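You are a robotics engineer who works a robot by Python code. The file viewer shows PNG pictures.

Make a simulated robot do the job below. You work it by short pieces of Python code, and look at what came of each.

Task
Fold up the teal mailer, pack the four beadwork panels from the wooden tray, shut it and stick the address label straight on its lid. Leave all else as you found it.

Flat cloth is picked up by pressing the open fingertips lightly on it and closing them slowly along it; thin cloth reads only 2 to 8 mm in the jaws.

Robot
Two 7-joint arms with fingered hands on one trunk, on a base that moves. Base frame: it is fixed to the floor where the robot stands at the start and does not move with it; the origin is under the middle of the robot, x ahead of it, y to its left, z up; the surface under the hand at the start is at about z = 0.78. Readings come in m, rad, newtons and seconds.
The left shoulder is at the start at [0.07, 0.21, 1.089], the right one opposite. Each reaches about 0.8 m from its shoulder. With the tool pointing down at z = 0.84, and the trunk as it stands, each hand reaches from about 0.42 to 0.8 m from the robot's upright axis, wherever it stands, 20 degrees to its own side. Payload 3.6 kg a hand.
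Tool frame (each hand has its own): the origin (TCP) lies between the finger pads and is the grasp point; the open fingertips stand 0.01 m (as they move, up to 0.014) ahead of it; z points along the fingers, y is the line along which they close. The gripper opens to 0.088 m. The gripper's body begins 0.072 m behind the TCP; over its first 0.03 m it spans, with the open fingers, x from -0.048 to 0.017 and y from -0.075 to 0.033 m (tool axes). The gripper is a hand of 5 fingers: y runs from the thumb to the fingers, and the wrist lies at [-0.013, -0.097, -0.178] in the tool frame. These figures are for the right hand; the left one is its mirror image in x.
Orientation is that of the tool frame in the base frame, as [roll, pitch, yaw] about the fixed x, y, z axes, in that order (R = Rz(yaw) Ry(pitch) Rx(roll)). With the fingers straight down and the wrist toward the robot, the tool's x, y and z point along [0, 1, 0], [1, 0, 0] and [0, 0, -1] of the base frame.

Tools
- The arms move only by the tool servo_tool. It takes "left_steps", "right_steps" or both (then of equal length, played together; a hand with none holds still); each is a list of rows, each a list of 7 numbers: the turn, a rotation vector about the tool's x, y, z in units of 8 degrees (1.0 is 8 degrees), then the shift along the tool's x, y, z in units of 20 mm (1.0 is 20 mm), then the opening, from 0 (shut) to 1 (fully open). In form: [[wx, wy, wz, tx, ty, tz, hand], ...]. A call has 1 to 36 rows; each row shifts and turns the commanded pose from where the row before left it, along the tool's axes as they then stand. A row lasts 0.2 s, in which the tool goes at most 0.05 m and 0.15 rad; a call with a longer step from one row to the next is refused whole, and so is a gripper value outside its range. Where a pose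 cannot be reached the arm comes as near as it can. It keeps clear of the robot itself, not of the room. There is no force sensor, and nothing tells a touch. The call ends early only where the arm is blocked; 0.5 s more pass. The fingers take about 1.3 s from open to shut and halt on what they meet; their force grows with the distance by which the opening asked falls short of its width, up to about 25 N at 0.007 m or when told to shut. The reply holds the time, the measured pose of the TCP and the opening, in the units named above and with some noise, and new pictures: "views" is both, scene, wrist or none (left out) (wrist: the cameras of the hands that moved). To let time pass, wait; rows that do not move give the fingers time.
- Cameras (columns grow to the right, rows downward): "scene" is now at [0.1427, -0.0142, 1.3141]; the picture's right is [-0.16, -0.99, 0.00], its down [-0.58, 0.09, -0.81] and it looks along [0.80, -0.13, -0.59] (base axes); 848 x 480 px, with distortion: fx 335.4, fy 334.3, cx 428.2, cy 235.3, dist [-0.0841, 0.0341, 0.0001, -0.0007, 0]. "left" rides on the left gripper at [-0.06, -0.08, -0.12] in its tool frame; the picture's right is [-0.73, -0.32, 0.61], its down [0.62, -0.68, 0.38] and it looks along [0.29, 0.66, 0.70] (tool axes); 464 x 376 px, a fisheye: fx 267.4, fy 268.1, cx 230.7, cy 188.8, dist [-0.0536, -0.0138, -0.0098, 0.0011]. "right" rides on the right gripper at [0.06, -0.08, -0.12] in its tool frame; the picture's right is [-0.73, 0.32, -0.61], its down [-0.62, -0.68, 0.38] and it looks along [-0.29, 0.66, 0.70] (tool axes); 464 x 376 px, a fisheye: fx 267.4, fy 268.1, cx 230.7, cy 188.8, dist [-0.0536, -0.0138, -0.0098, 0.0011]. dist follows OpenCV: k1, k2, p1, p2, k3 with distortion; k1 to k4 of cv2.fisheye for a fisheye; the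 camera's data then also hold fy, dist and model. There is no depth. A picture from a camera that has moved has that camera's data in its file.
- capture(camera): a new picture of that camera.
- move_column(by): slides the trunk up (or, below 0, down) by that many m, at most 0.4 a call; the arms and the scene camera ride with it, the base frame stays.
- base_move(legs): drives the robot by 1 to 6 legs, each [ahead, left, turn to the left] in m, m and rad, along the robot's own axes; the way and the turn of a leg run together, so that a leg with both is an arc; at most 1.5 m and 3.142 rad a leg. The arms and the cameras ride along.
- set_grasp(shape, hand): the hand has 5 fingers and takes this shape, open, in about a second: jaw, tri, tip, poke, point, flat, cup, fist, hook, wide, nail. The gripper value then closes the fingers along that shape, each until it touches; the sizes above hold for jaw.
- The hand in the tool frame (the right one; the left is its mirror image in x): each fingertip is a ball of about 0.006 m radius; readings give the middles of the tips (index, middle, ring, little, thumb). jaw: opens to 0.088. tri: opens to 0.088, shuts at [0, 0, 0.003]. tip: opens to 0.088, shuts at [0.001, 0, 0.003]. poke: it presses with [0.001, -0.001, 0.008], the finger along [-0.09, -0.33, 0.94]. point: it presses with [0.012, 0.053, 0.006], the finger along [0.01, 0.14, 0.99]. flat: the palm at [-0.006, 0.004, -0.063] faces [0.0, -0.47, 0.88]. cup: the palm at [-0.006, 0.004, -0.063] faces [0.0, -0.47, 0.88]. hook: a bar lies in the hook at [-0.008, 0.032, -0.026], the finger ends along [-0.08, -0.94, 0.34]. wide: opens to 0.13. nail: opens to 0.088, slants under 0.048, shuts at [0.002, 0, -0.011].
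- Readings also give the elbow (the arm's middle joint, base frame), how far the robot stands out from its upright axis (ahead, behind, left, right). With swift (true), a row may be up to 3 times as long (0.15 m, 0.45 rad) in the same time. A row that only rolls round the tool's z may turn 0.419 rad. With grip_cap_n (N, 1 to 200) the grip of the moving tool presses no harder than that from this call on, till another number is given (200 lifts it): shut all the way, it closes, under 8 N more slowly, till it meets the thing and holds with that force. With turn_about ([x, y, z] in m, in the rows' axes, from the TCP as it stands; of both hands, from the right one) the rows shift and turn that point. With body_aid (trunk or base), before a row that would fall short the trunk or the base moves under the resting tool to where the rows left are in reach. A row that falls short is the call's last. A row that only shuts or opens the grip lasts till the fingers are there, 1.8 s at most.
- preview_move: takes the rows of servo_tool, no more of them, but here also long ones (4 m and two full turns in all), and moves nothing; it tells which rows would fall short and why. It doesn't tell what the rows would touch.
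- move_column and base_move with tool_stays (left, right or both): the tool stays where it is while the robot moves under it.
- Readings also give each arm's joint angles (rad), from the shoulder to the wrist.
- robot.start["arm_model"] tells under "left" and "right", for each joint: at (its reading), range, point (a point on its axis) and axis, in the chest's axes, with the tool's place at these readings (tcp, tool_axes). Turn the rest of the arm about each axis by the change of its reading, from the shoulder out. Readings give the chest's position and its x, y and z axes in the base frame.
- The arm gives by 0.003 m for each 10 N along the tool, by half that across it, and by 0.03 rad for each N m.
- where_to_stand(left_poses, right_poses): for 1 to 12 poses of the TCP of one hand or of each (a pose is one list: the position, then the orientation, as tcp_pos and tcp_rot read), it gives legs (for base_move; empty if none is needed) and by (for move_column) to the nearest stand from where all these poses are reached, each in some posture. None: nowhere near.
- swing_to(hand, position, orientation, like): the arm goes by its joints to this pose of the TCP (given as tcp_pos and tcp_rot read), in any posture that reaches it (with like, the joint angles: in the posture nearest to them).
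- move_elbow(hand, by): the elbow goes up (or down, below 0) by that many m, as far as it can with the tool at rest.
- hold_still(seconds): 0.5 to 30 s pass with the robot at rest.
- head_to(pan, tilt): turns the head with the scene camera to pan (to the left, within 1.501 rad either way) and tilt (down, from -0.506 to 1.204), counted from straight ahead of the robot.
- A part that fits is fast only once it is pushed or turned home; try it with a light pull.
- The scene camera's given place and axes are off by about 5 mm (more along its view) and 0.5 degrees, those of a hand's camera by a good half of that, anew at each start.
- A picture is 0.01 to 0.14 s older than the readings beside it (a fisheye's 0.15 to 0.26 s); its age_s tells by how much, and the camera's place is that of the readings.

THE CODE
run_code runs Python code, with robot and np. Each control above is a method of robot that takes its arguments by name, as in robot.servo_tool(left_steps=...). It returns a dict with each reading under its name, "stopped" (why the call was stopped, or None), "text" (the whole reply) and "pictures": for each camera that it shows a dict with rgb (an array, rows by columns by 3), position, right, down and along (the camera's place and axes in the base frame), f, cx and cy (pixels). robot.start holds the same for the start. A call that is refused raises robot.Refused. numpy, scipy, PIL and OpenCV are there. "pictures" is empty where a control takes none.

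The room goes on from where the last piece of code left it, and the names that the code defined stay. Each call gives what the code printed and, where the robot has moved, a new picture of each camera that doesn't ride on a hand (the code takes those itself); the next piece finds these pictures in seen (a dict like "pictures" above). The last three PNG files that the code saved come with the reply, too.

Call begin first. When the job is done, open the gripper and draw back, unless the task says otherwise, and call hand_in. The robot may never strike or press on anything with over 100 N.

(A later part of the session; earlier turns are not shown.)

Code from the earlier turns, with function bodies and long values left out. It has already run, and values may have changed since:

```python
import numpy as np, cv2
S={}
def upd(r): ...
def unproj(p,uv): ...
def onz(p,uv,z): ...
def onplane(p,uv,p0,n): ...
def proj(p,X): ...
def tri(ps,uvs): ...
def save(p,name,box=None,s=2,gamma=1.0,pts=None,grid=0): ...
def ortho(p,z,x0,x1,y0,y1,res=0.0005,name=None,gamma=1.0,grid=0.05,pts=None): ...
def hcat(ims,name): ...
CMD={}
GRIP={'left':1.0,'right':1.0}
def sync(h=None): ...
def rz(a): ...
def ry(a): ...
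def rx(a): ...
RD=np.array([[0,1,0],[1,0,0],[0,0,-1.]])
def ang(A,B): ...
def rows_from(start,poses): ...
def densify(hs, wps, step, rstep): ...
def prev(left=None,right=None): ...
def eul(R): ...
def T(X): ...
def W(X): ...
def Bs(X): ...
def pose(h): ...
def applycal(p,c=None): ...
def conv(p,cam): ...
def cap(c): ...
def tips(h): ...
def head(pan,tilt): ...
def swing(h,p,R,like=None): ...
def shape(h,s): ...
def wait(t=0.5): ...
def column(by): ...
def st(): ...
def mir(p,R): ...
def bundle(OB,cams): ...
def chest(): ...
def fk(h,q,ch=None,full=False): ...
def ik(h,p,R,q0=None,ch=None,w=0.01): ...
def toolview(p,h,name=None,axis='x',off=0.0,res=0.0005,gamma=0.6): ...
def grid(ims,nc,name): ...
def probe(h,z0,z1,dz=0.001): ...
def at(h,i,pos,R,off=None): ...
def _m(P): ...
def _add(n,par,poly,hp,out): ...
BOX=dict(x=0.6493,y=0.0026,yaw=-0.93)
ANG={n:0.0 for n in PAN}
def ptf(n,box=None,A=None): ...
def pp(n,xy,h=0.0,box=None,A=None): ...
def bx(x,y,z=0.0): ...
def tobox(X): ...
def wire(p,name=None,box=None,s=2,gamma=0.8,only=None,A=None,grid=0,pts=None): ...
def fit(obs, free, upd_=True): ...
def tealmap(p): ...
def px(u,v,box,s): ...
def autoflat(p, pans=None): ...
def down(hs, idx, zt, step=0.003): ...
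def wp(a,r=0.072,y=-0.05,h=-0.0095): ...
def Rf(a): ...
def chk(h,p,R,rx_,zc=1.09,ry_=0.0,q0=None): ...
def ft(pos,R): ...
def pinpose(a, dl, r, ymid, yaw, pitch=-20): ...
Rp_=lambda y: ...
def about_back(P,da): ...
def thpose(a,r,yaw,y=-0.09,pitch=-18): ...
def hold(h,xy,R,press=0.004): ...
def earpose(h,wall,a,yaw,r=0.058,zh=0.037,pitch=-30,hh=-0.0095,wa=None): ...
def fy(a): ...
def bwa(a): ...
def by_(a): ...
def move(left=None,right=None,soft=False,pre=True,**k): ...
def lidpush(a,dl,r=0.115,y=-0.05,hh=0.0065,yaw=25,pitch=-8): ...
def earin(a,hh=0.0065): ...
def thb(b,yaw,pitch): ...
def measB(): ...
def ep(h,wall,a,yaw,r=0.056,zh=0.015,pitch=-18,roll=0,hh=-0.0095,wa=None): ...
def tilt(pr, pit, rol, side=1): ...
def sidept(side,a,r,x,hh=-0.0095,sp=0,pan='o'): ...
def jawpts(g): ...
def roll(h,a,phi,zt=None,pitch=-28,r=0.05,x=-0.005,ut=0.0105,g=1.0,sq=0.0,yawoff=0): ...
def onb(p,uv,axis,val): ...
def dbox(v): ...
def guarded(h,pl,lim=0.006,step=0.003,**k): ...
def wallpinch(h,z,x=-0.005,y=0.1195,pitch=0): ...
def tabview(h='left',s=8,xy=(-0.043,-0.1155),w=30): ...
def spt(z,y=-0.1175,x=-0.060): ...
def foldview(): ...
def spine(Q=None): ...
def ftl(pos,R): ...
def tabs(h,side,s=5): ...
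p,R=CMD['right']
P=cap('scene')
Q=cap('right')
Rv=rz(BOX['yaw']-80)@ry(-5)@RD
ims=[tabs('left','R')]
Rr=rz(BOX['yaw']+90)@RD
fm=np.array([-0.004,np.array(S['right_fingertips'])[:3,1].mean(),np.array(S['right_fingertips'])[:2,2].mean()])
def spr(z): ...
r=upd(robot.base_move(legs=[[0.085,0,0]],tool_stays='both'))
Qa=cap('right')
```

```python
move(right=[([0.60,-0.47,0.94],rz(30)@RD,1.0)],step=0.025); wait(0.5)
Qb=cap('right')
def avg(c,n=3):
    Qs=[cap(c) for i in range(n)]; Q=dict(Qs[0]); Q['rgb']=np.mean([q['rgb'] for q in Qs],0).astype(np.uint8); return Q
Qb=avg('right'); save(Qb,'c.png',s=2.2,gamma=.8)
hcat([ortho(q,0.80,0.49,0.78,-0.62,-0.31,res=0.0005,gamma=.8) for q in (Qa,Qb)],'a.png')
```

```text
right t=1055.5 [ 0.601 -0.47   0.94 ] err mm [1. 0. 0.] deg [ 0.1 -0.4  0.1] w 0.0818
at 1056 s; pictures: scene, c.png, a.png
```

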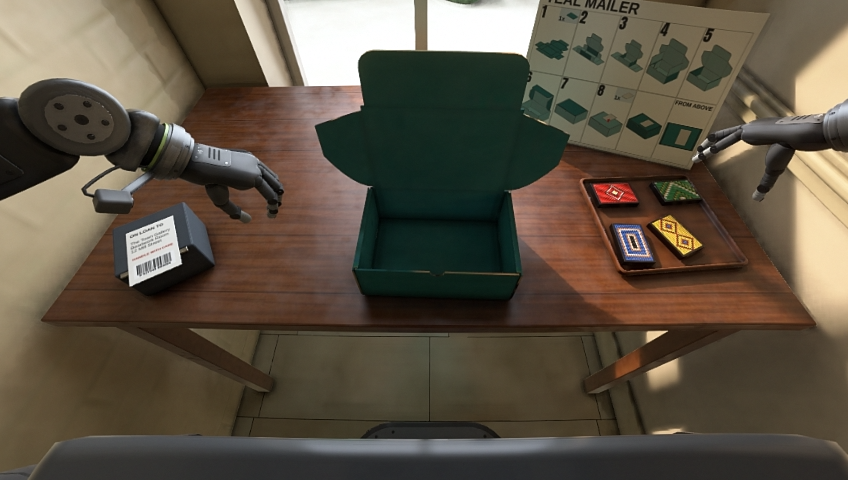

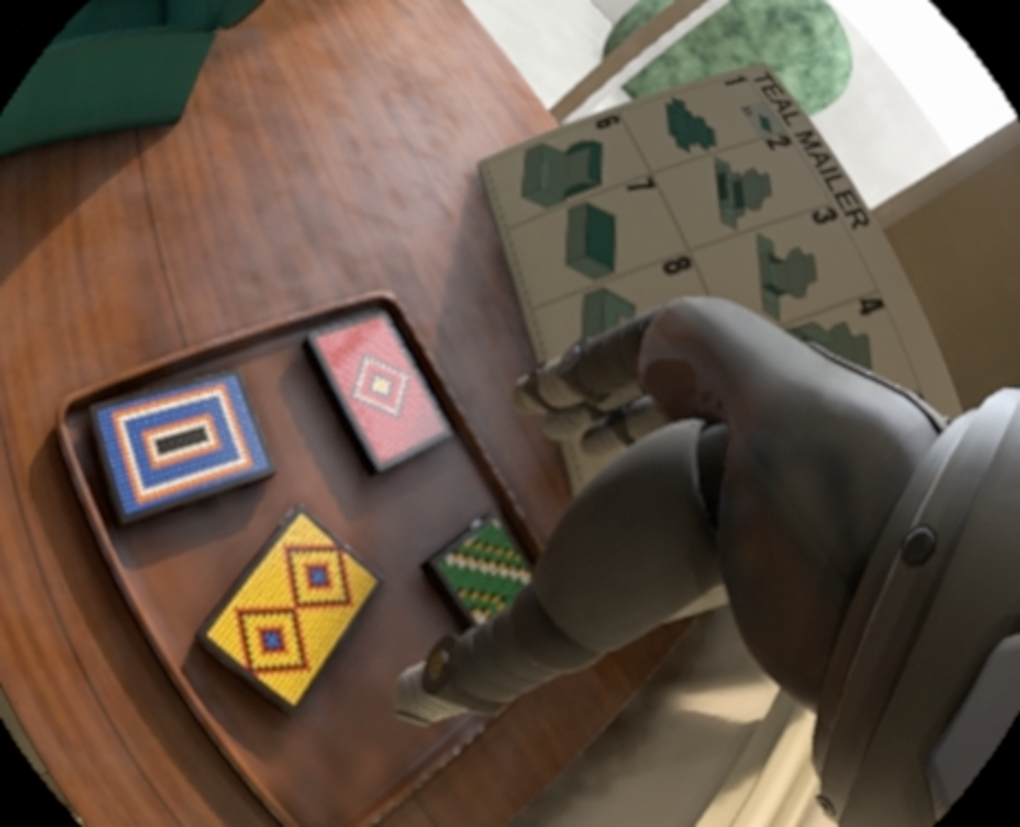

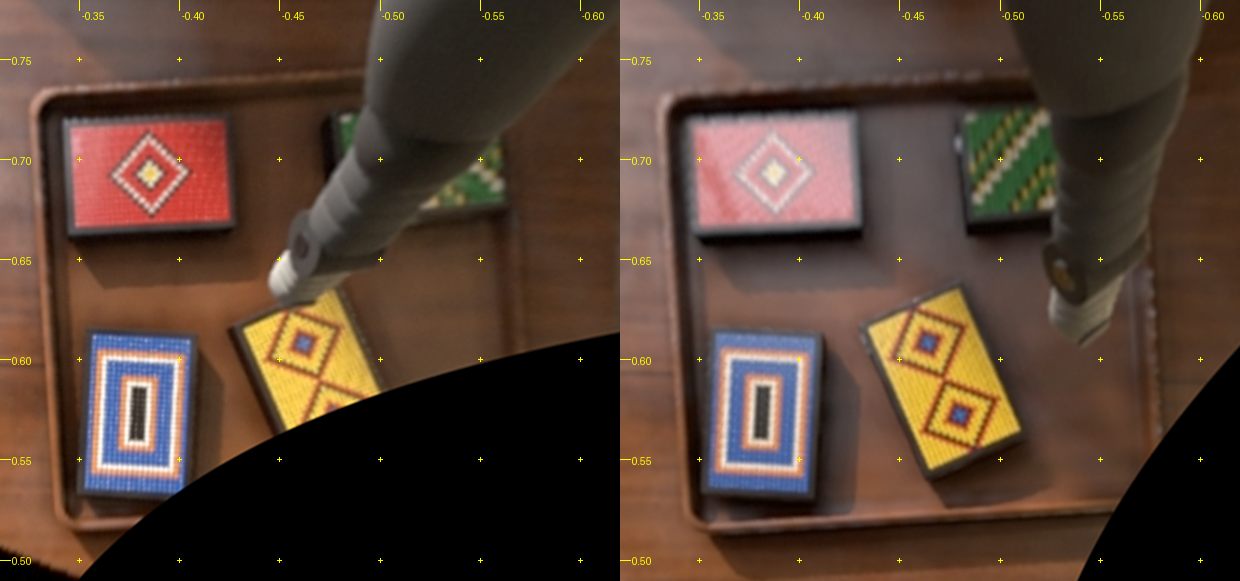

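```python
P=head(-0.6,0.85); P=avg('scene')
hcat([ortho(q,0.803,0.49,0.78,-0.62,-0.31,res=0.0005,gamma=.8) for q in (P,Qb)],'a.png')
u,v=proj(P,[[0.63,-0.45,0.8]])[0]; bt=(int(u-90),int(v-60),int(u+90),int(v+60)); print(bt); save(P,'b.png',box=bt,s=6,gamma=.8)
```

```text
(387, 133, 567, 253)
at 1060 s; pictures: scene, a.png, b.png
```

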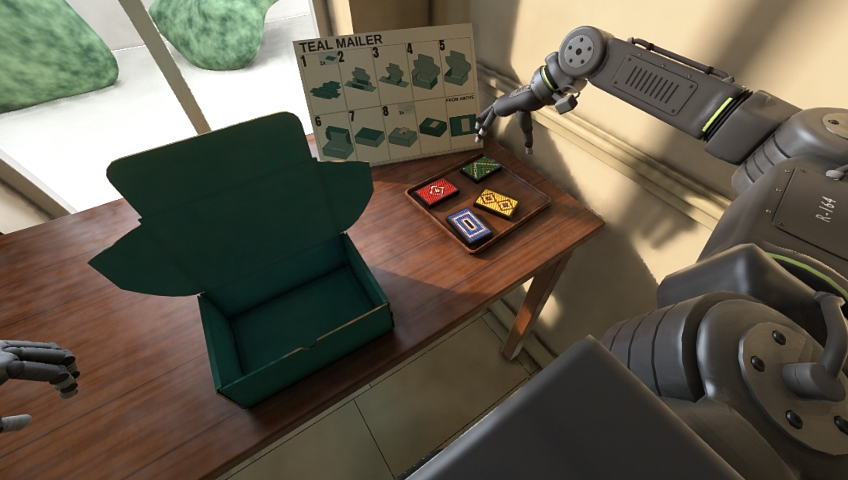

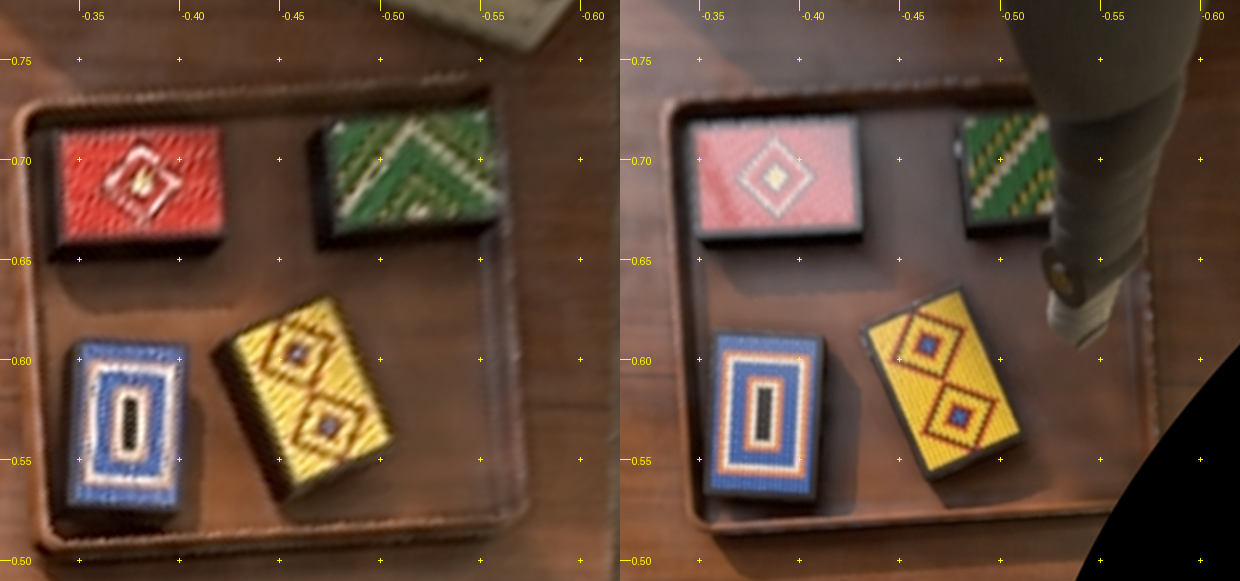

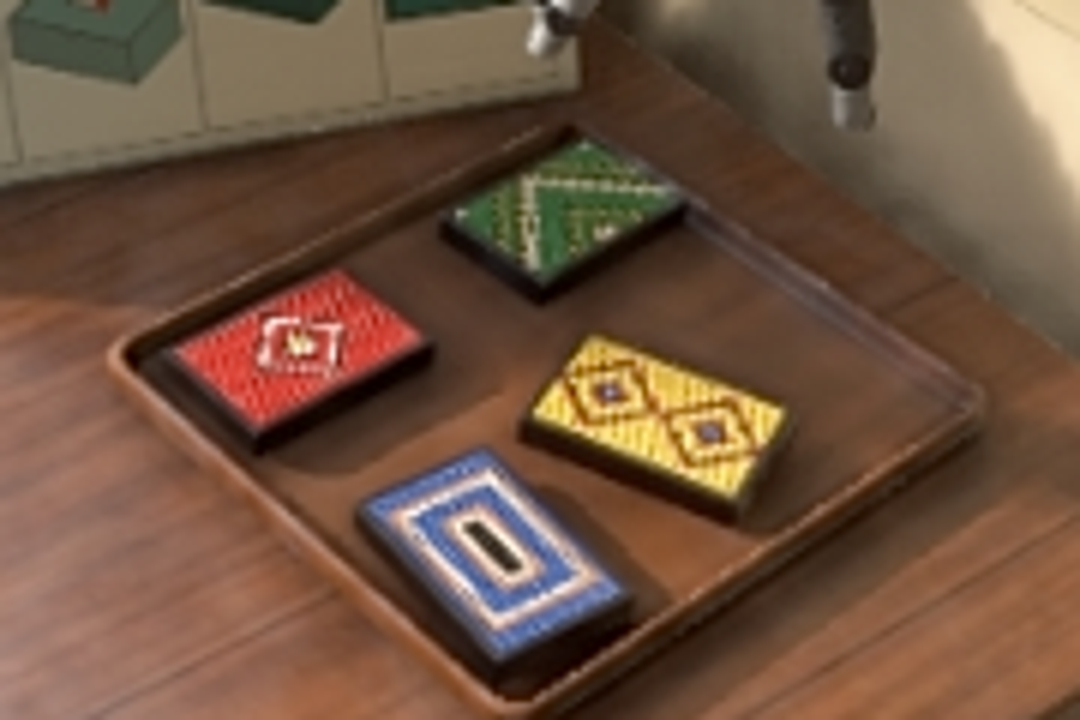

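```python
for n,a,c,c2 in[('red c',(300,345),(381,385),(338,512)),('blue c',(492,546),(181,438),(203,732)),('yel a',(610,392),(318,575),(402,754)),('yel b',(711,433),(273,639),None),('rim BL',(112,352),(392,295),(285,377)),('red bottom FL',(255,455),(303,352),(231,520))]:
    ps=[P,Qb]+([Qa] if c2 else []); uv=[px(*a,bt,6),px(*c,(0,0),2.2)]+([px(*c2,(0,0),2.2)] if c2 else [])
    X,e=tri(ps,uv); print(n,X,np.round(e,4), tri(ps[1:],uv[1:])[0] if c2 else '')
ortho(P,0.797,0.49,0.78,-0.62,-0.31,res=0.0003,gamma=.7,name='a.png',grid=0.02)
```

```text
red c [ 0.6953 -0.3853  0.7962] [0.0005 0.0009 0.0005] [ 0.6955 -0.3852  0.7963]
blue c [ 0.5737 -0.3792  0.797 ] [0.0009 0.0013 0.0007] [ 0.5737 -0.3794  0.8002]
yel a [ 0.6093 -0.4634  0.7967] [0.0012 0.001  0.0003] [ 0.6097 -0.4629  0.7976]
yel b [ 0.573  -0.4801  0.7957] [0.0014 0.0014] 
rim BL [ 0.7383 -0.328   0.7905] [0.0008 0.0013 0.0011] [ 0.7399 -0.3274  0.7889]
red bottom FL [ 0.6669 -0.3469  0.7809] [0.0015 0.0011 0.0019] [ 0.666  -0.3474  0.7812]
at 1060 s; pictures: a.png
```

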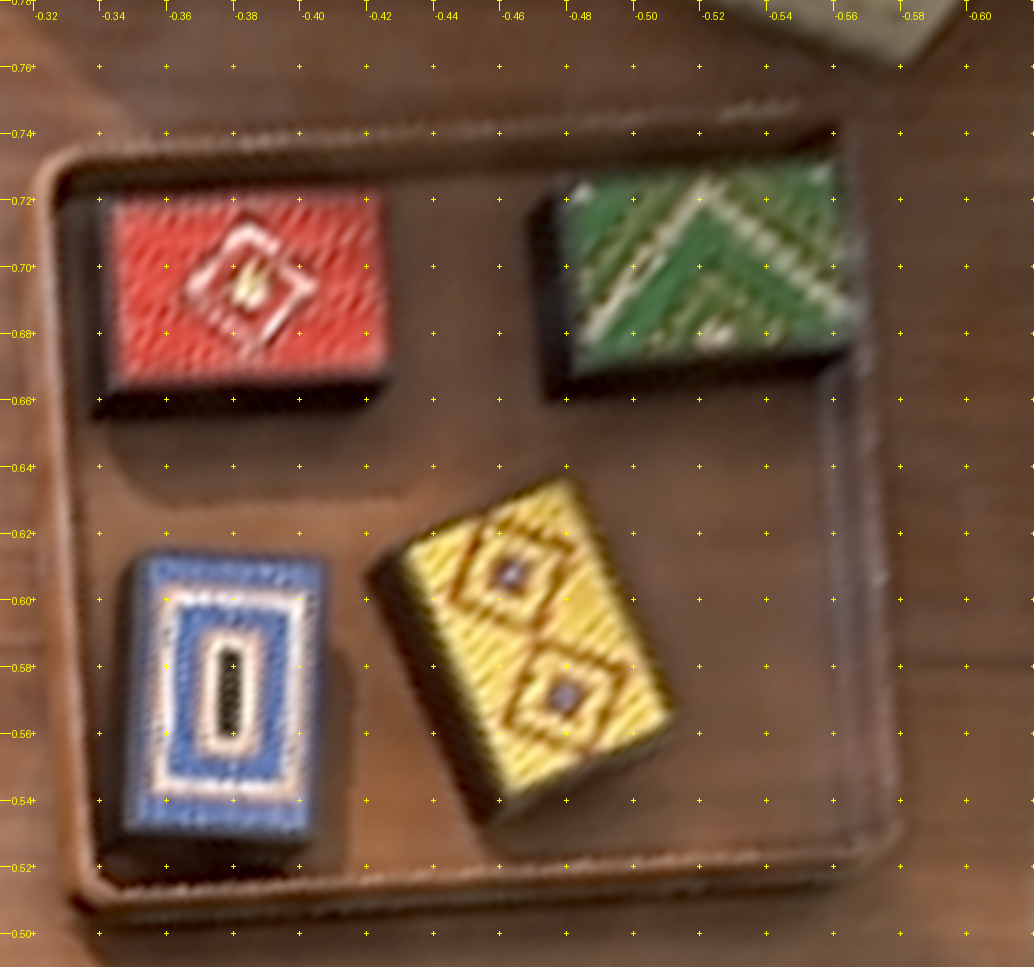

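```python
PN=dict(red=((0.6952,-0.3853),1.5),green=((0.7005,-0.5225),5),blue=((0.5735,-0.3792),87.5),yellow=((0.591,-0.472),-65))
for n,(c,yw) in PN.items():
    q,e=ik('right',np.array([*c,0.795]),rz(yw)@RD); print(n,np.round(q,2),round(e,3),np.round(fk('right',q,full=True)[2][3],2))
P=head(0,0.95); P=avg('scene'); wire(P,'b.png',box=(335,170,535,320),s=5,only=['base','F','oL','oR','B'])
Rg=rz(1.5)@RD
def gp(n,z,dy=0.0):
    c,yw=PN[n]; R=rz(yw)@RD; return (np.array([*c,z])+R@np.array([0.004,dy,0]),R)
move(right=[(*gp('red',0.87),0.75),(*gp('red',0.825),0.75)],step=0.02); wait(0.5); print(np.array(S['right_fingertips']),tips('right'))
def panpts(n,z=0.7965):
    c,yw=PN[n]; return [np.array([*c,z])+rz(yw)@np.array([a*0.028,b*0.042,0]) for a in(-1,1) for b in(-1,1)]
Q=cap('right'); save(Q,'c.png',s=2.2,gamma=.8,pts=panpts('red')+panpts('blue'))
```

```text
red [ 1.47  1.15 -1.82  1.56  1.15 -0.66  0.62] 0.0 [ 0.34 -0.48  1.07]
green [ 1.48  1.14 -1.89  1.06  1.96 -0.59 -0.35] 0.0 [ 0.34 -0.48  1.07]
blue [ 1.45  1.25 -1.81  1.44  2.27 -1.16 -1.61] 0.0 [ 0.31 -0.5   1.07]
yellow [ 1.51  1.31 -1.89  1.83  0.79 -1.35  1.87] 0.0 [ 0.29 -0.5   1.08]
right t=1066.5 [ 0.695  -0.382   0.8238] err mm [-0.1 -0.7 -1.2] deg [ 0.3 -0.2 -0.1] w 0.0675
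[[ 0.0042  0.039   0.0033]
 [-0.0087  0.0388  0.0038]
 [-0.0232  0.0384 -0.0001]
 [-0.0362  0.0399 -0.012 ]
 [-0.0003 -0.0402  0.0035]] [[ 0.7339 -0.377   0.8206]
 [ 0.7341 -0.3899  0.82  ]
 [ 0.734  -0.4044  0.8238]
 [ 0.7358 -0.4174  0.8357]
 [ 0.6549 -0.3834  0.8202]]
at 1067 s; pictures: scene, b.png, c.png
```

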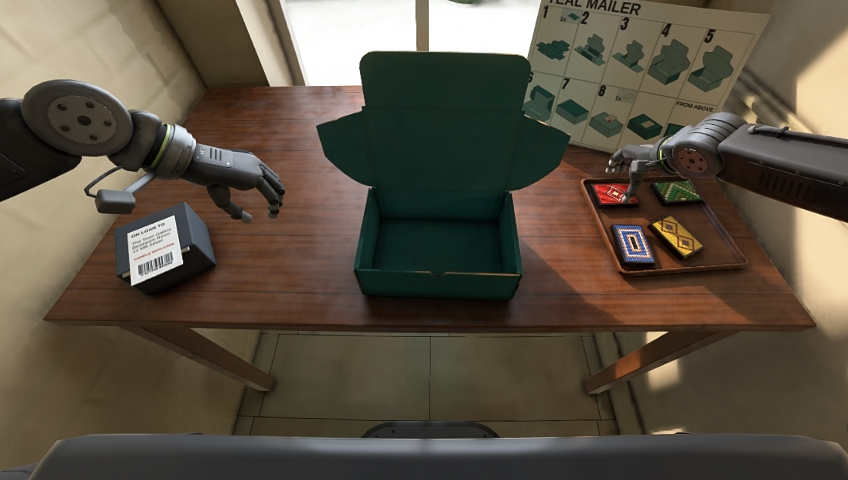

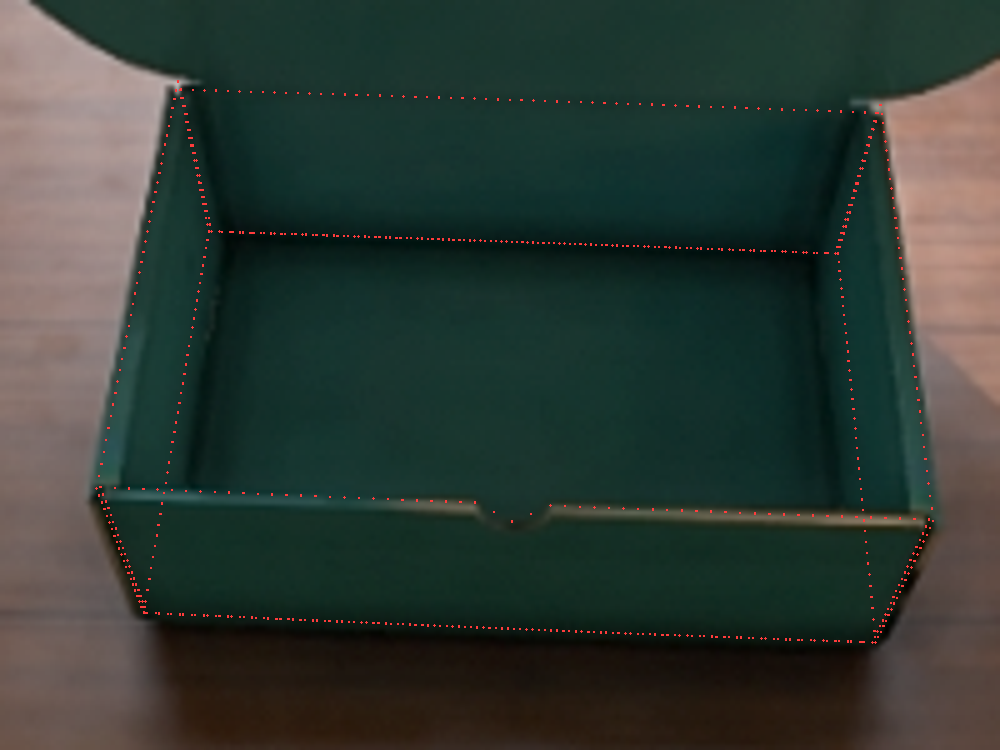

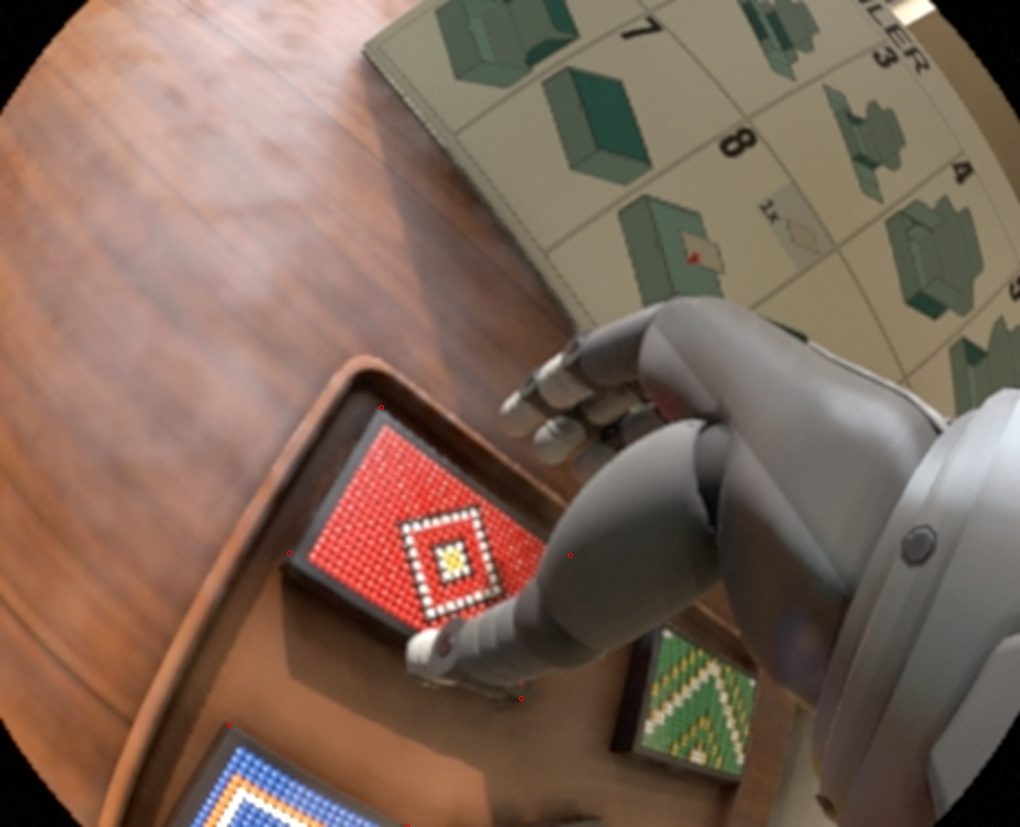

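```python
def desc(h,pl,lim=0.004):
    for w in pl:
        move(**{h:[w]},step=0.005,quiet=True,pre=False); e=pose(h)[0]-CMD[h][0]
        print(np.round(e*1000,1),np.round(tips(h)[[0,1,2,4],2],4))
        if e[2]>lim: print('STOP'); return False
    return True
ok=desc('right',[gp('red',z,-0.0015) for z in (0.808,0.800,0.7945)],lim=0.003)
if ok:
    GRIP['right']=0; move(right=[(*gp('red',0.7945,-0.0015),0.0)],grip_cap_n=12); wait(0.8); print(S['right_gripper_width'],np.array(S['right_fingertips']))
    move(right=[gp('red',0.815,-0.004)],step=0.005); move(right=[gp('red',0.85,-0.01)],step=0.012); wait(0.5)
    print(S['right_gripper_width'])
Q=cap('right'); save(Q,'c.png',s=2,gamma=.8)
P=cap('scene'); save(P,'b.png',box=(560,110,780,290),s=4,gamma=.8)
```

```text
[ 1.3 -0.1  1. ] [0.8058 0.8052 0.809  0.8054]
[0.7 0.1 0.7] [0.7976 0.797  0.8008 0.7971]
[-0.4 -0.4  1.2] [0.7926 0.7926 0.7959 0.792 ]
right t=1070.8 [ 0.6939 -0.381   0.7959] err mm [0.3 0.3 1.4] deg [ 0.3 -0.2 -0.1] w 0.0542
0.0517 [[ 0.0053  0.0296  0.004 ]
 [-0.009   0.031   0.0022]
 [-0.0229  0.0309  0.0007]
 [-0.0362  0.0258 -0.0105]
 [ 0.0015 -0.0352  0.0027]]
right t=1073.3 [ 0.6919 -0.382   0.8135] err mm [ 0.8 -0.6 -1.5] deg [ 0.3 -0.1 -0.1] w 0.0512
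right t=1074.3 [ 0.6866 -0.3815  0.8507] err mm [1.5 0.1 0.7] deg [ 0.3 -0.2 -0.1] w 0.0512
0.0512
at 1075 s; pictures: scene, c.png, b.png
```

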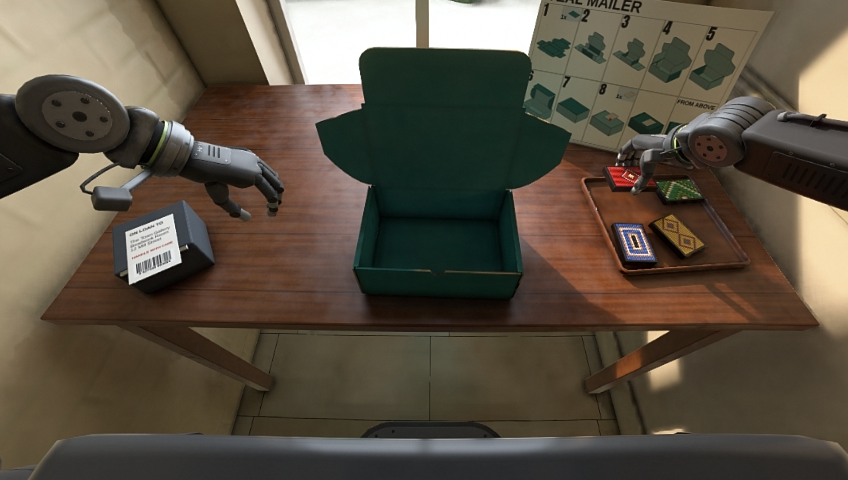

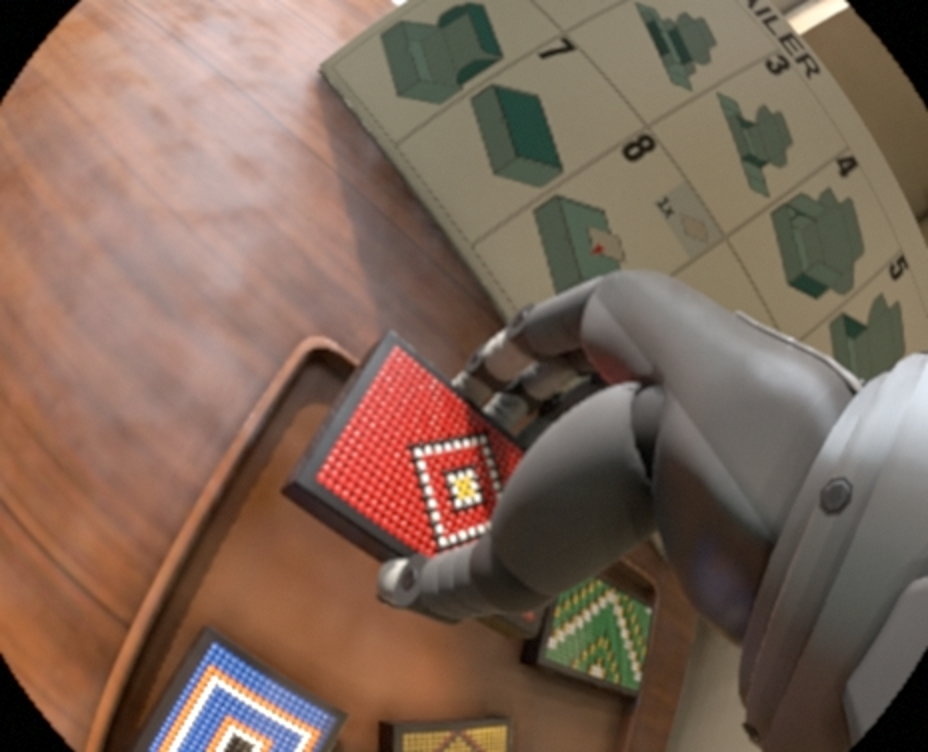

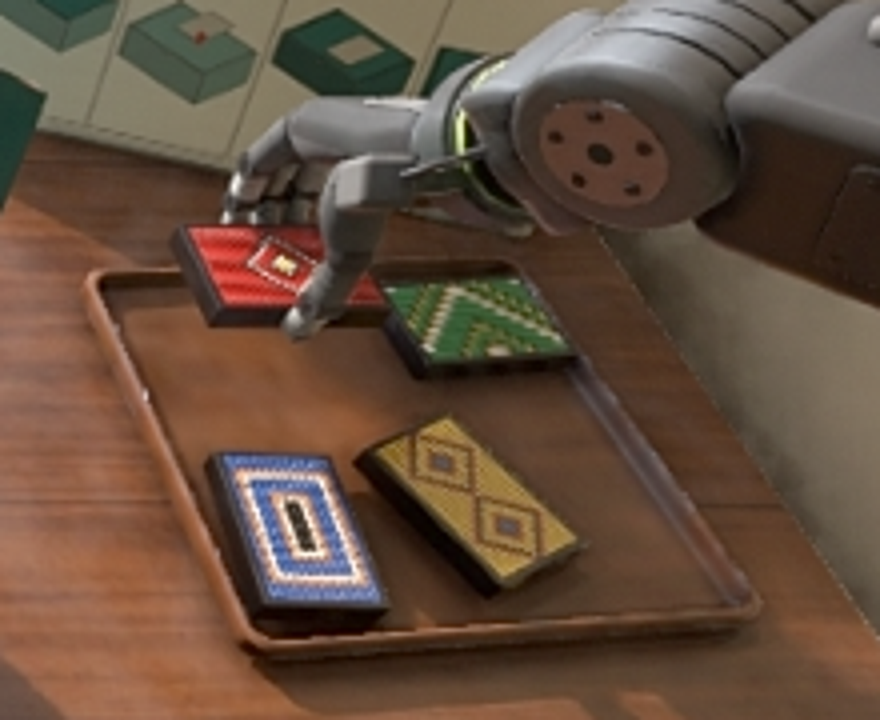

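```python
Rb=rz(BOX['yaw'])@RD
def bp(y,z,x=0.0): 
    p=bx(x,y); return (np.array([p[0],p[1],z])+Rb@np.array([0.004,0.002,0]),Rb)
move(right=[([0.66,-0.37,0.90],Rb),([0.565,-0.29,0.91],Rb),bp(-0.05,0.91),bp(0.048,0.91)],step=0.02); st()
move(right=[bp(0.048,0.83)],step=0.012)
ok=desc('right',[bp(0.048,z) for z in (0.808,0.800,0.7965)],lim=0.003)
Q=cap('right'); save(Q,'c.png',s=2,gamma=.7)
```

```text
right t=1081.5 [0.5631 0.0307 0.9082] err mm [-1.3 -0.7 -1.8] deg [ 0.1 -0.1 -0. ] w 0.0519
left [0.5388 0.2399 0.9307] q [1.642, 1.396, -1.576, 2.101, 1.95, -1.065, -0.59] elb [0.2744 0.5021 1.0951] w 0.0212
right [0.5631 0.0307 0.9082] q [2.098, 0.136, -2.046, 2.042, 1.23, -1.223, 2.035] elb [ 0.4604 -0.2345  1.2305] w 0.0519
right t=1083.4 [0.5635 0.031  0.8312] err mm [-0.9 -0.4  1.2] deg [ 0.1  0.  -0. ] w 0.0525
[-0.1 -1.3  1.4] [0.8055 0.8054 0.8103 0.806 ]
[-0.2 -0.2 -0.2] [0.7958 0.7969 0.7997 0.797 ]
[-0.5  0.   0.7] [0.7933 0.7943 0.7972 0.7943]
at 1086 s; pictures: scene, c.png
```

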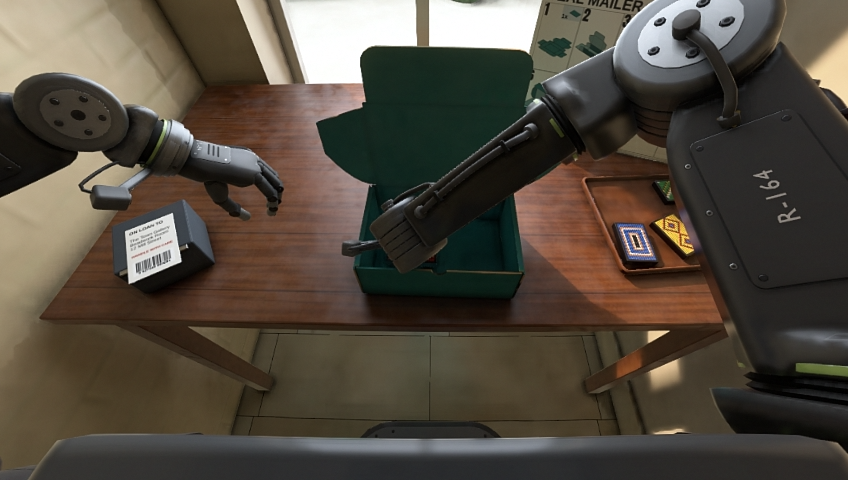

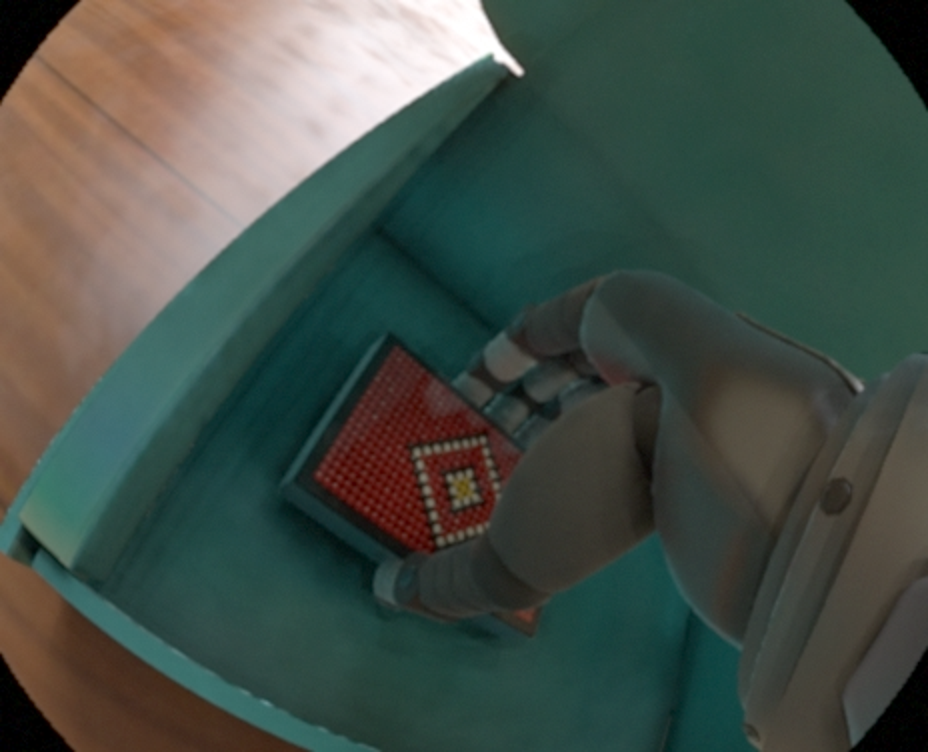

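```python
desc('right',[bp(0.048,0.7945)])
GRIP['right']=0.76; move(right=[(*CMD['right'],0.76)]); wait(0.6)
move(right=[bp(0.048,0.83)],step=0.008); Q=cap('right'); i1=save(Q,None,s=1.5,gamma=.7)
move(right=[bp(0.048,0.91),bp(-0.05,0.91),([0.565,-0.29,0.91],Rb),gp('green',0.88),gp('green',0.825,-0.0015)],step=0.025); wait(0.5)
print(tips('right'))
Q=cap('right'); hcat([i1,save(Q,None,s=2,gamma=.8,pts=panpts('green'))],'c.png')
```

```text
[ 0.4 -0.  -0.4] [0.7902 0.7912 0.7941 0.7912]
right t=1088.0 [0.5647 0.0314 0.7944] err mm [ 0.3 -0.  -0.1] deg [ 0.1 -0.1 -0. ] w 0.0672
right t=1090.2 [0.5642 0.0313 0.8307] err mm [-0.2 -0.1  0.7] deg [ 0.1 -0.1 -0. ] w 0.067
right t=1097.6 [ 0.6982 -0.5187  0.8274] err mm [-0.5 -0.   2.4] deg [ 0.2  0.1 -0.2] w 0.0671
[[ 0.7376 -0.51    0.8249]
 [ 0.7389 -0.5244  0.8235]
 [ 0.739  -0.5379  0.8271]
 [ 0.7393 -0.5496  0.8384]
 [ 0.6574 -0.5214  0.8245]]
at 1098 s; pictures: scene, c.png
```

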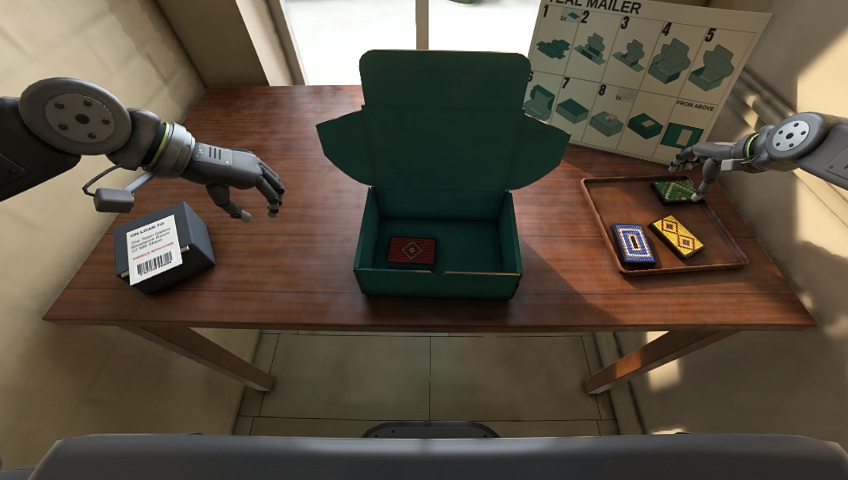

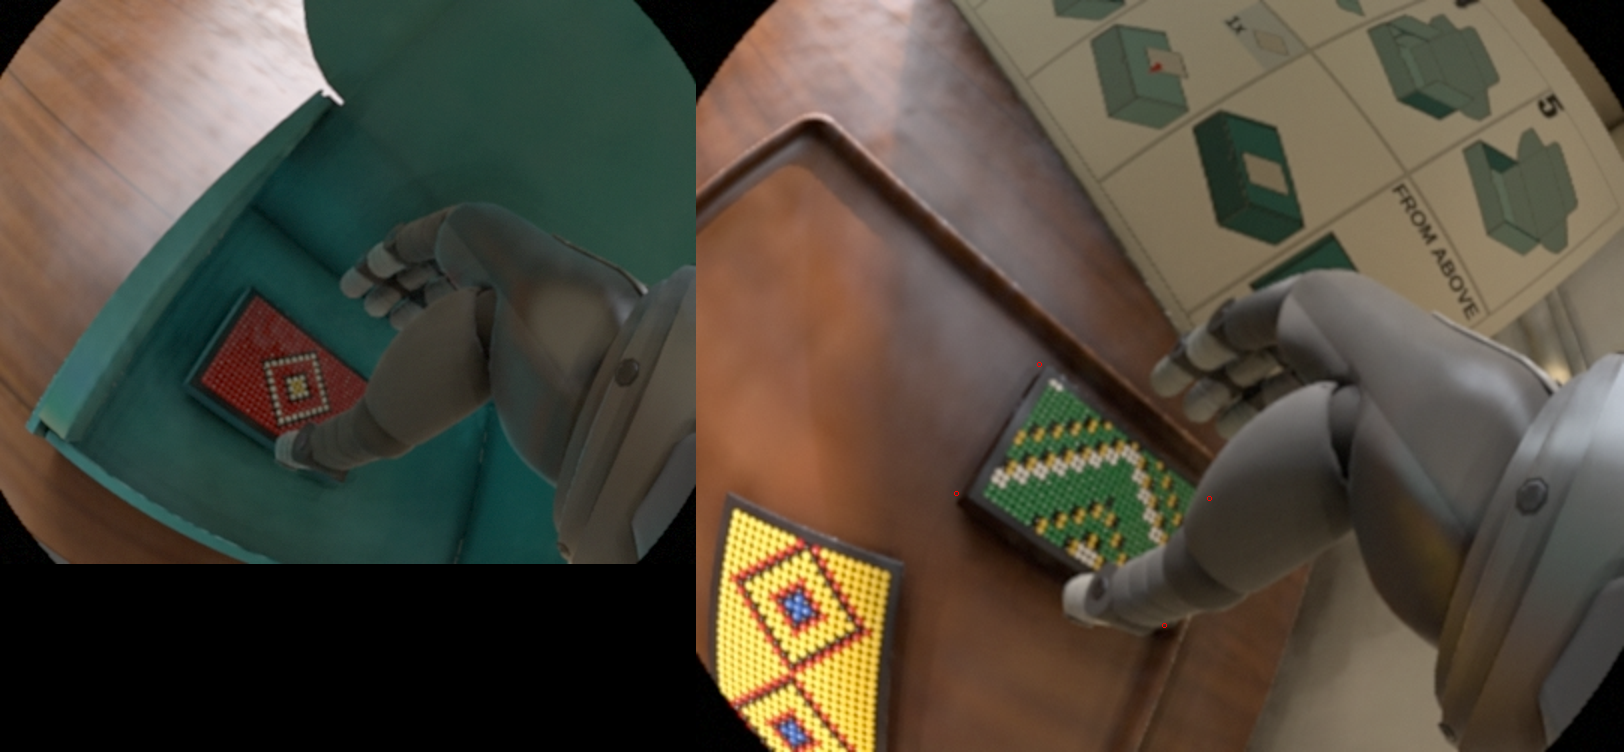

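```python
PN['green']=((0.7005,-0.525),5)
ok=desc('right',[gp('green',z,-0.0015) for z in (0.808,0.799,0.7935)],lim=0.0035)
if ok:
    GRIP['right']=0; move(right=[(*CMD['right'],0.0)],grip_cap_n=12); wait(0.8); print(S['right_gripper_width'],np.array(S['right_fingertips']))
    p,R=CMD['right']; move(right=[(p+[-0.002,0.002,0.02],R)],step=0.005); move(right=[(p+[-0.012,0.02,0.06],R)],step=0.012); wait(0.5)
    print(S['right_gripper_width'])
Q=cap('right'); save(Q,'c.png',s=1.6,gamma=.8)
```

```text
[-1.4 -1.2  1. ] [0.8065 0.8051 0.8087 0.8061]
[-1.  -1.4  1. ] [0.7975 0.7961 0.7997 0.7971]
[-0.8  0.7  2.4] [0.7934 0.7933 0.7956 0.793 ]
right t=1101.9 [ 0.6977 -0.52    0.7958] err mm [-0.9  1.1  2.3] deg [ 0.2 -0.  -0.2] w 0.0541
0.0517 [[ 0.0055  0.0305  0.0027]
 [-0.0089  0.031   0.0032]
 [-0.0224  0.0315  0.001 ]
 [-0.0362  0.0271 -0.0105]
 [ 0.0004 -0.0356  0.0023]]
right t=1104.0 [ 0.6949 -0.5195  0.8146] err mm [-1.8 -0.4  1.1] deg [ 0.2  0.1 -0.2] w 0.0516
right t=1105.3 [ 0.6858 -0.5021  0.8556] err mm [-0.8 -0.9  2.1] deg [ 0.1 -0.  -0.2] w 0.0521
0.0521
at 1106 s; pictures: scene, c.png
```

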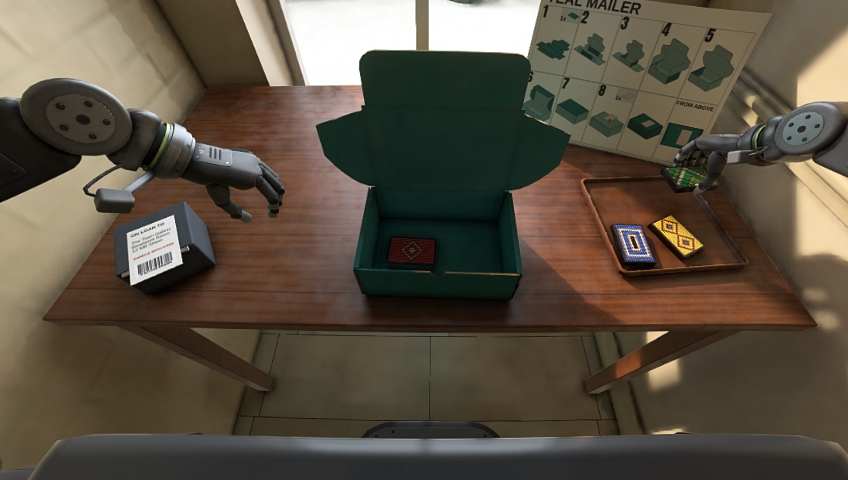

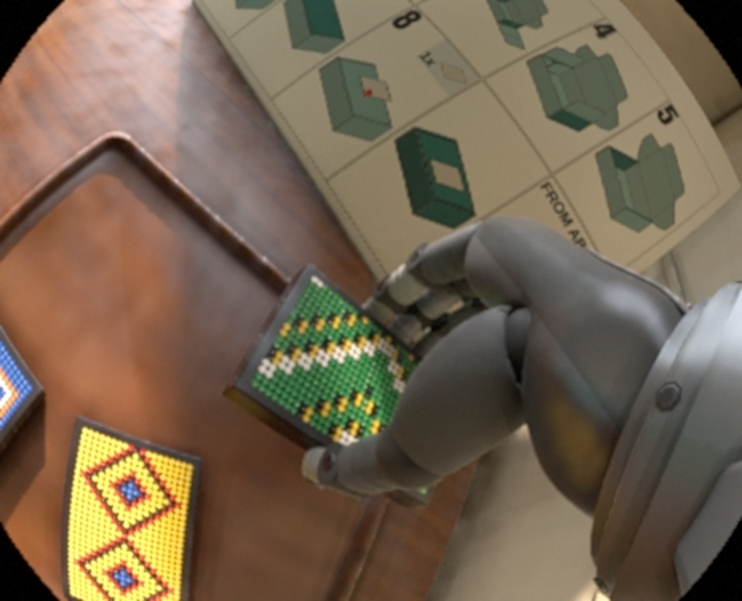

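```python
move(right=[([0.64,-0.40,0.90],Rb),([0.565,-0.29,0.91],Rb),bp(-0.047,0.91)],step=0.02)
move(right=[bp(-0.047,0.83)],step=0.012)
ok=desc('right',[bp(-0.047,z) for z in (0.808,0.800,0.7965,0.7945)],lim=0.0025)
GRIP['right']=0.76; move(right=[(*CMD['right'],0.76)]); wait(0.6)
move(right=[bp(-0.047,0.83)],step=0.008); Q=cap('right'); i1=save(Q,None,s=1.5,gamma=.7)
move(right=[bp(-0.047,0.91),([0.565,-0.29,0.91],Rb),([0.59,-0.43,0.89],rz(-35)@RD),gp('yellow',0.86),(*gp('yellow',0.825),0.82)],step=0.025); wait(0.5)
print(tips('right')); st()
Q=cap('right'); hcat([i1,save(Q,None,s=2,gamma=.8,pts=panpts('yellow')+panpts('blue'))],'c.png')
```

```text
right t=1112.3 [ 0.5598 -0.0648  0.9134] err mm [ 0.4 -1.3  3.4] deg [-0.1 -0.1 -0.1] w 0.0511
right t=1114.1 [ 0.56   -0.0649  0.8302] err mm [ 0.6 -1.5  0.2] deg [-0.1  0.   0.1] w 0.0511
[-1.8 -2.1 -0.2] [0.8052 0.8047 0.8069 0.8063]
[-1.6 -1.9  0.9] [0.7983 0.7978 0.8    0.7994]
[ 0.1 -2.6 -0.5] [0.7934 0.7929 0.7951 0.7945]
[-0.1 -1.1  0.1] [0.792  0.7915 0.7937 0.7931]
right t=1118.6 [ 0.5593 -0.0644  0.7948] err mm [-0.1 -1.   0.3] deg [-0.1 -0.1 -0.1] w 0.0661
right t=1120.7 [ 0.5591 -0.0644  0.8303] err mm [-0.3 -0.9  0.3] deg [-0.2 -0.  -0. ] w 0.0658
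right t=1126.7 [ 0.5916 -0.4743  0.8244] err mm [-3.1 -4.  -0.6] deg [0.2 0.1 0. ] w 0.0706
[[ 0.6142 -0.511   0.8217]
 [ 0.6009 -0.5163  0.822 ]
 [ 0.5889 -0.5225  0.824 ]
 [ 0.5767 -0.5271  0.8366]
 [ 0.5739 -0.437   0.8232]]
left [0.5402 0.2406 0.9311] q [1.616, 1.396, -1.573, 2.1, 1.939, -1.049, -0.599] elb [0.2756 0.5022 1.0995] w 0.0212
right [ 0.5917 -0.4748  0.8245] q [1.873, 1.304, -2.225, 1.866, 0.88, -1.332, 1.871] elb [ 0.2917 -0.5052  1.1089] w 0.0706
at 1127 s; pictures: scene, c.png
```

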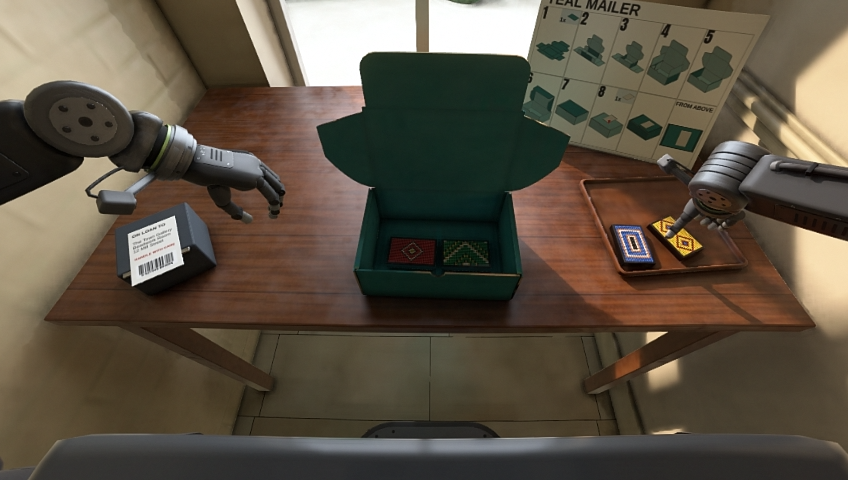

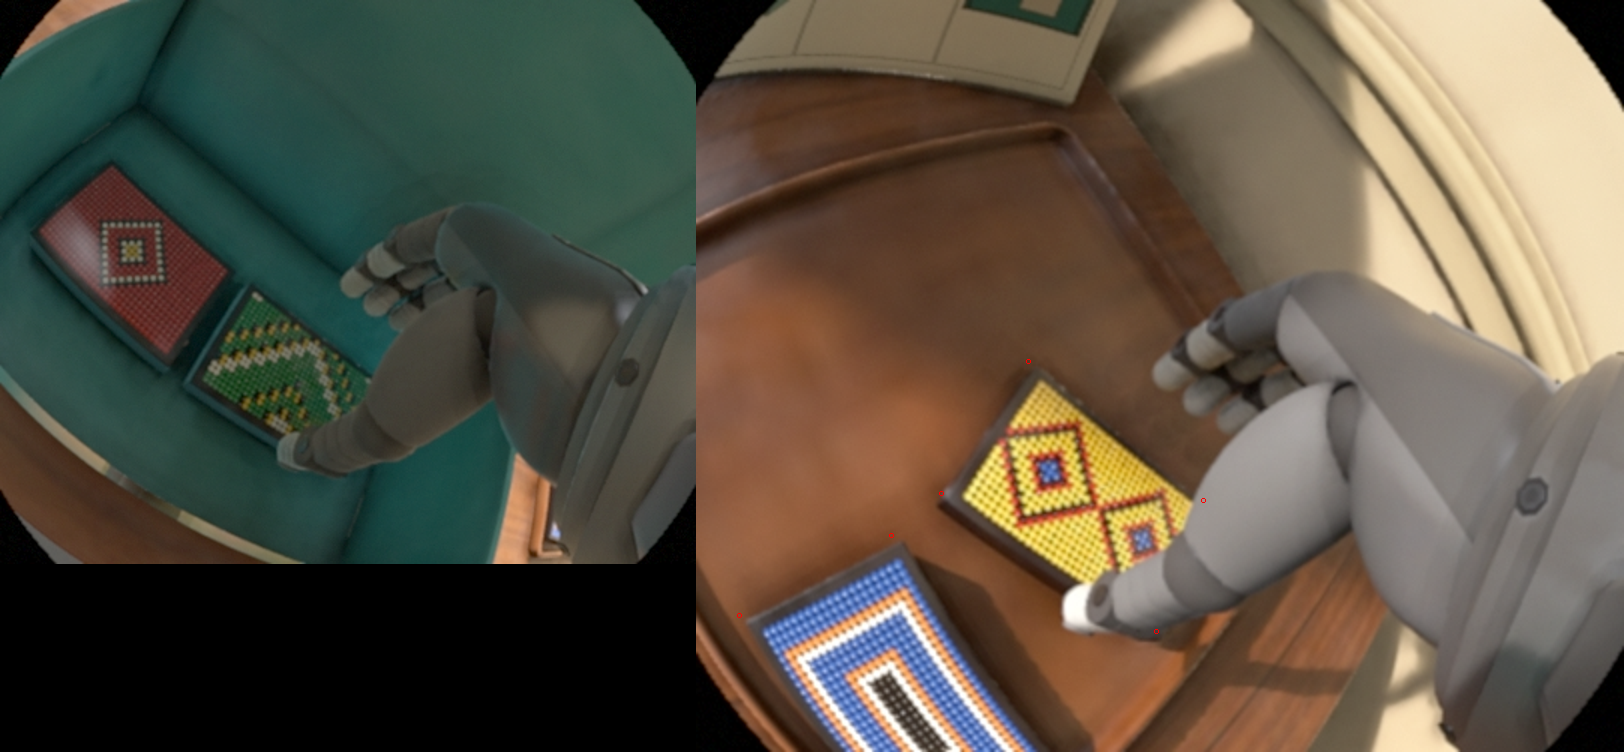

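```python
PN['yellow']=((0.591,-0.470),-65)
ok=desc('right',[gp('yellow',z) for z in (0.808,0.799,0.7945)],lim=0.0035)
if ok:
    GRIP['right']=0; move(right=[(*CMD['right'],0.0)],grip_cap_n=12); wait(0.8); print(S['right_gripper_width'],np.array(S['right_fingertips']))
    zg=pose('right')[0][2]
    p,R=CMD['right']; move(right=[(p+[0,0,0.02],R)],step=0.005); move(right=[(p+[0,0.0,0.06],R)],step=0.012); wait(0.5)
    print(S['right_gripper_width'],zg)
Q=cap('right'); save(Q,'c.png',s=1.6,gamma=.8)
```

```text
[-1.6 -2.7  1.2] [0.8064 0.8067 0.8087 0.8079]
[-1.6 -1.9 -0.3] [0.7959 0.7962 0.7982 0.7974]
[-1.1 -2.9  0.6] [0.7923 0.7925 0.7946 0.7938]
right t=1131.8 [ 0.5934 -0.4712  0.7951] err mm [-1.3 -2.9  0.6] deg [0.2 0.1 0. ] w 0.0526
0.0526 [[ 0.0053  0.0325  0.0047]
 [-0.0102  0.0329  0.0022]
 [-0.0224  0.033   0.0002]
 [-0.0359  0.0286 -0.0098]
 [-0.0003 -0.0331  0.0035]]
right t=1133.9 [ 0.5929 -0.4692  0.8142] err mm [-1.7 -0.9 -0.3] deg [0.3 0.1 0. ] w 0.0526
right t=1135.2 [ 0.5934 -0.4702  0.8551] err mm [-1.2 -1.9  0.6] deg [0.3 0.1 0. ] w 0.0526
0.052 0.7951
at 1136 s; pictures: scene, c.png
```

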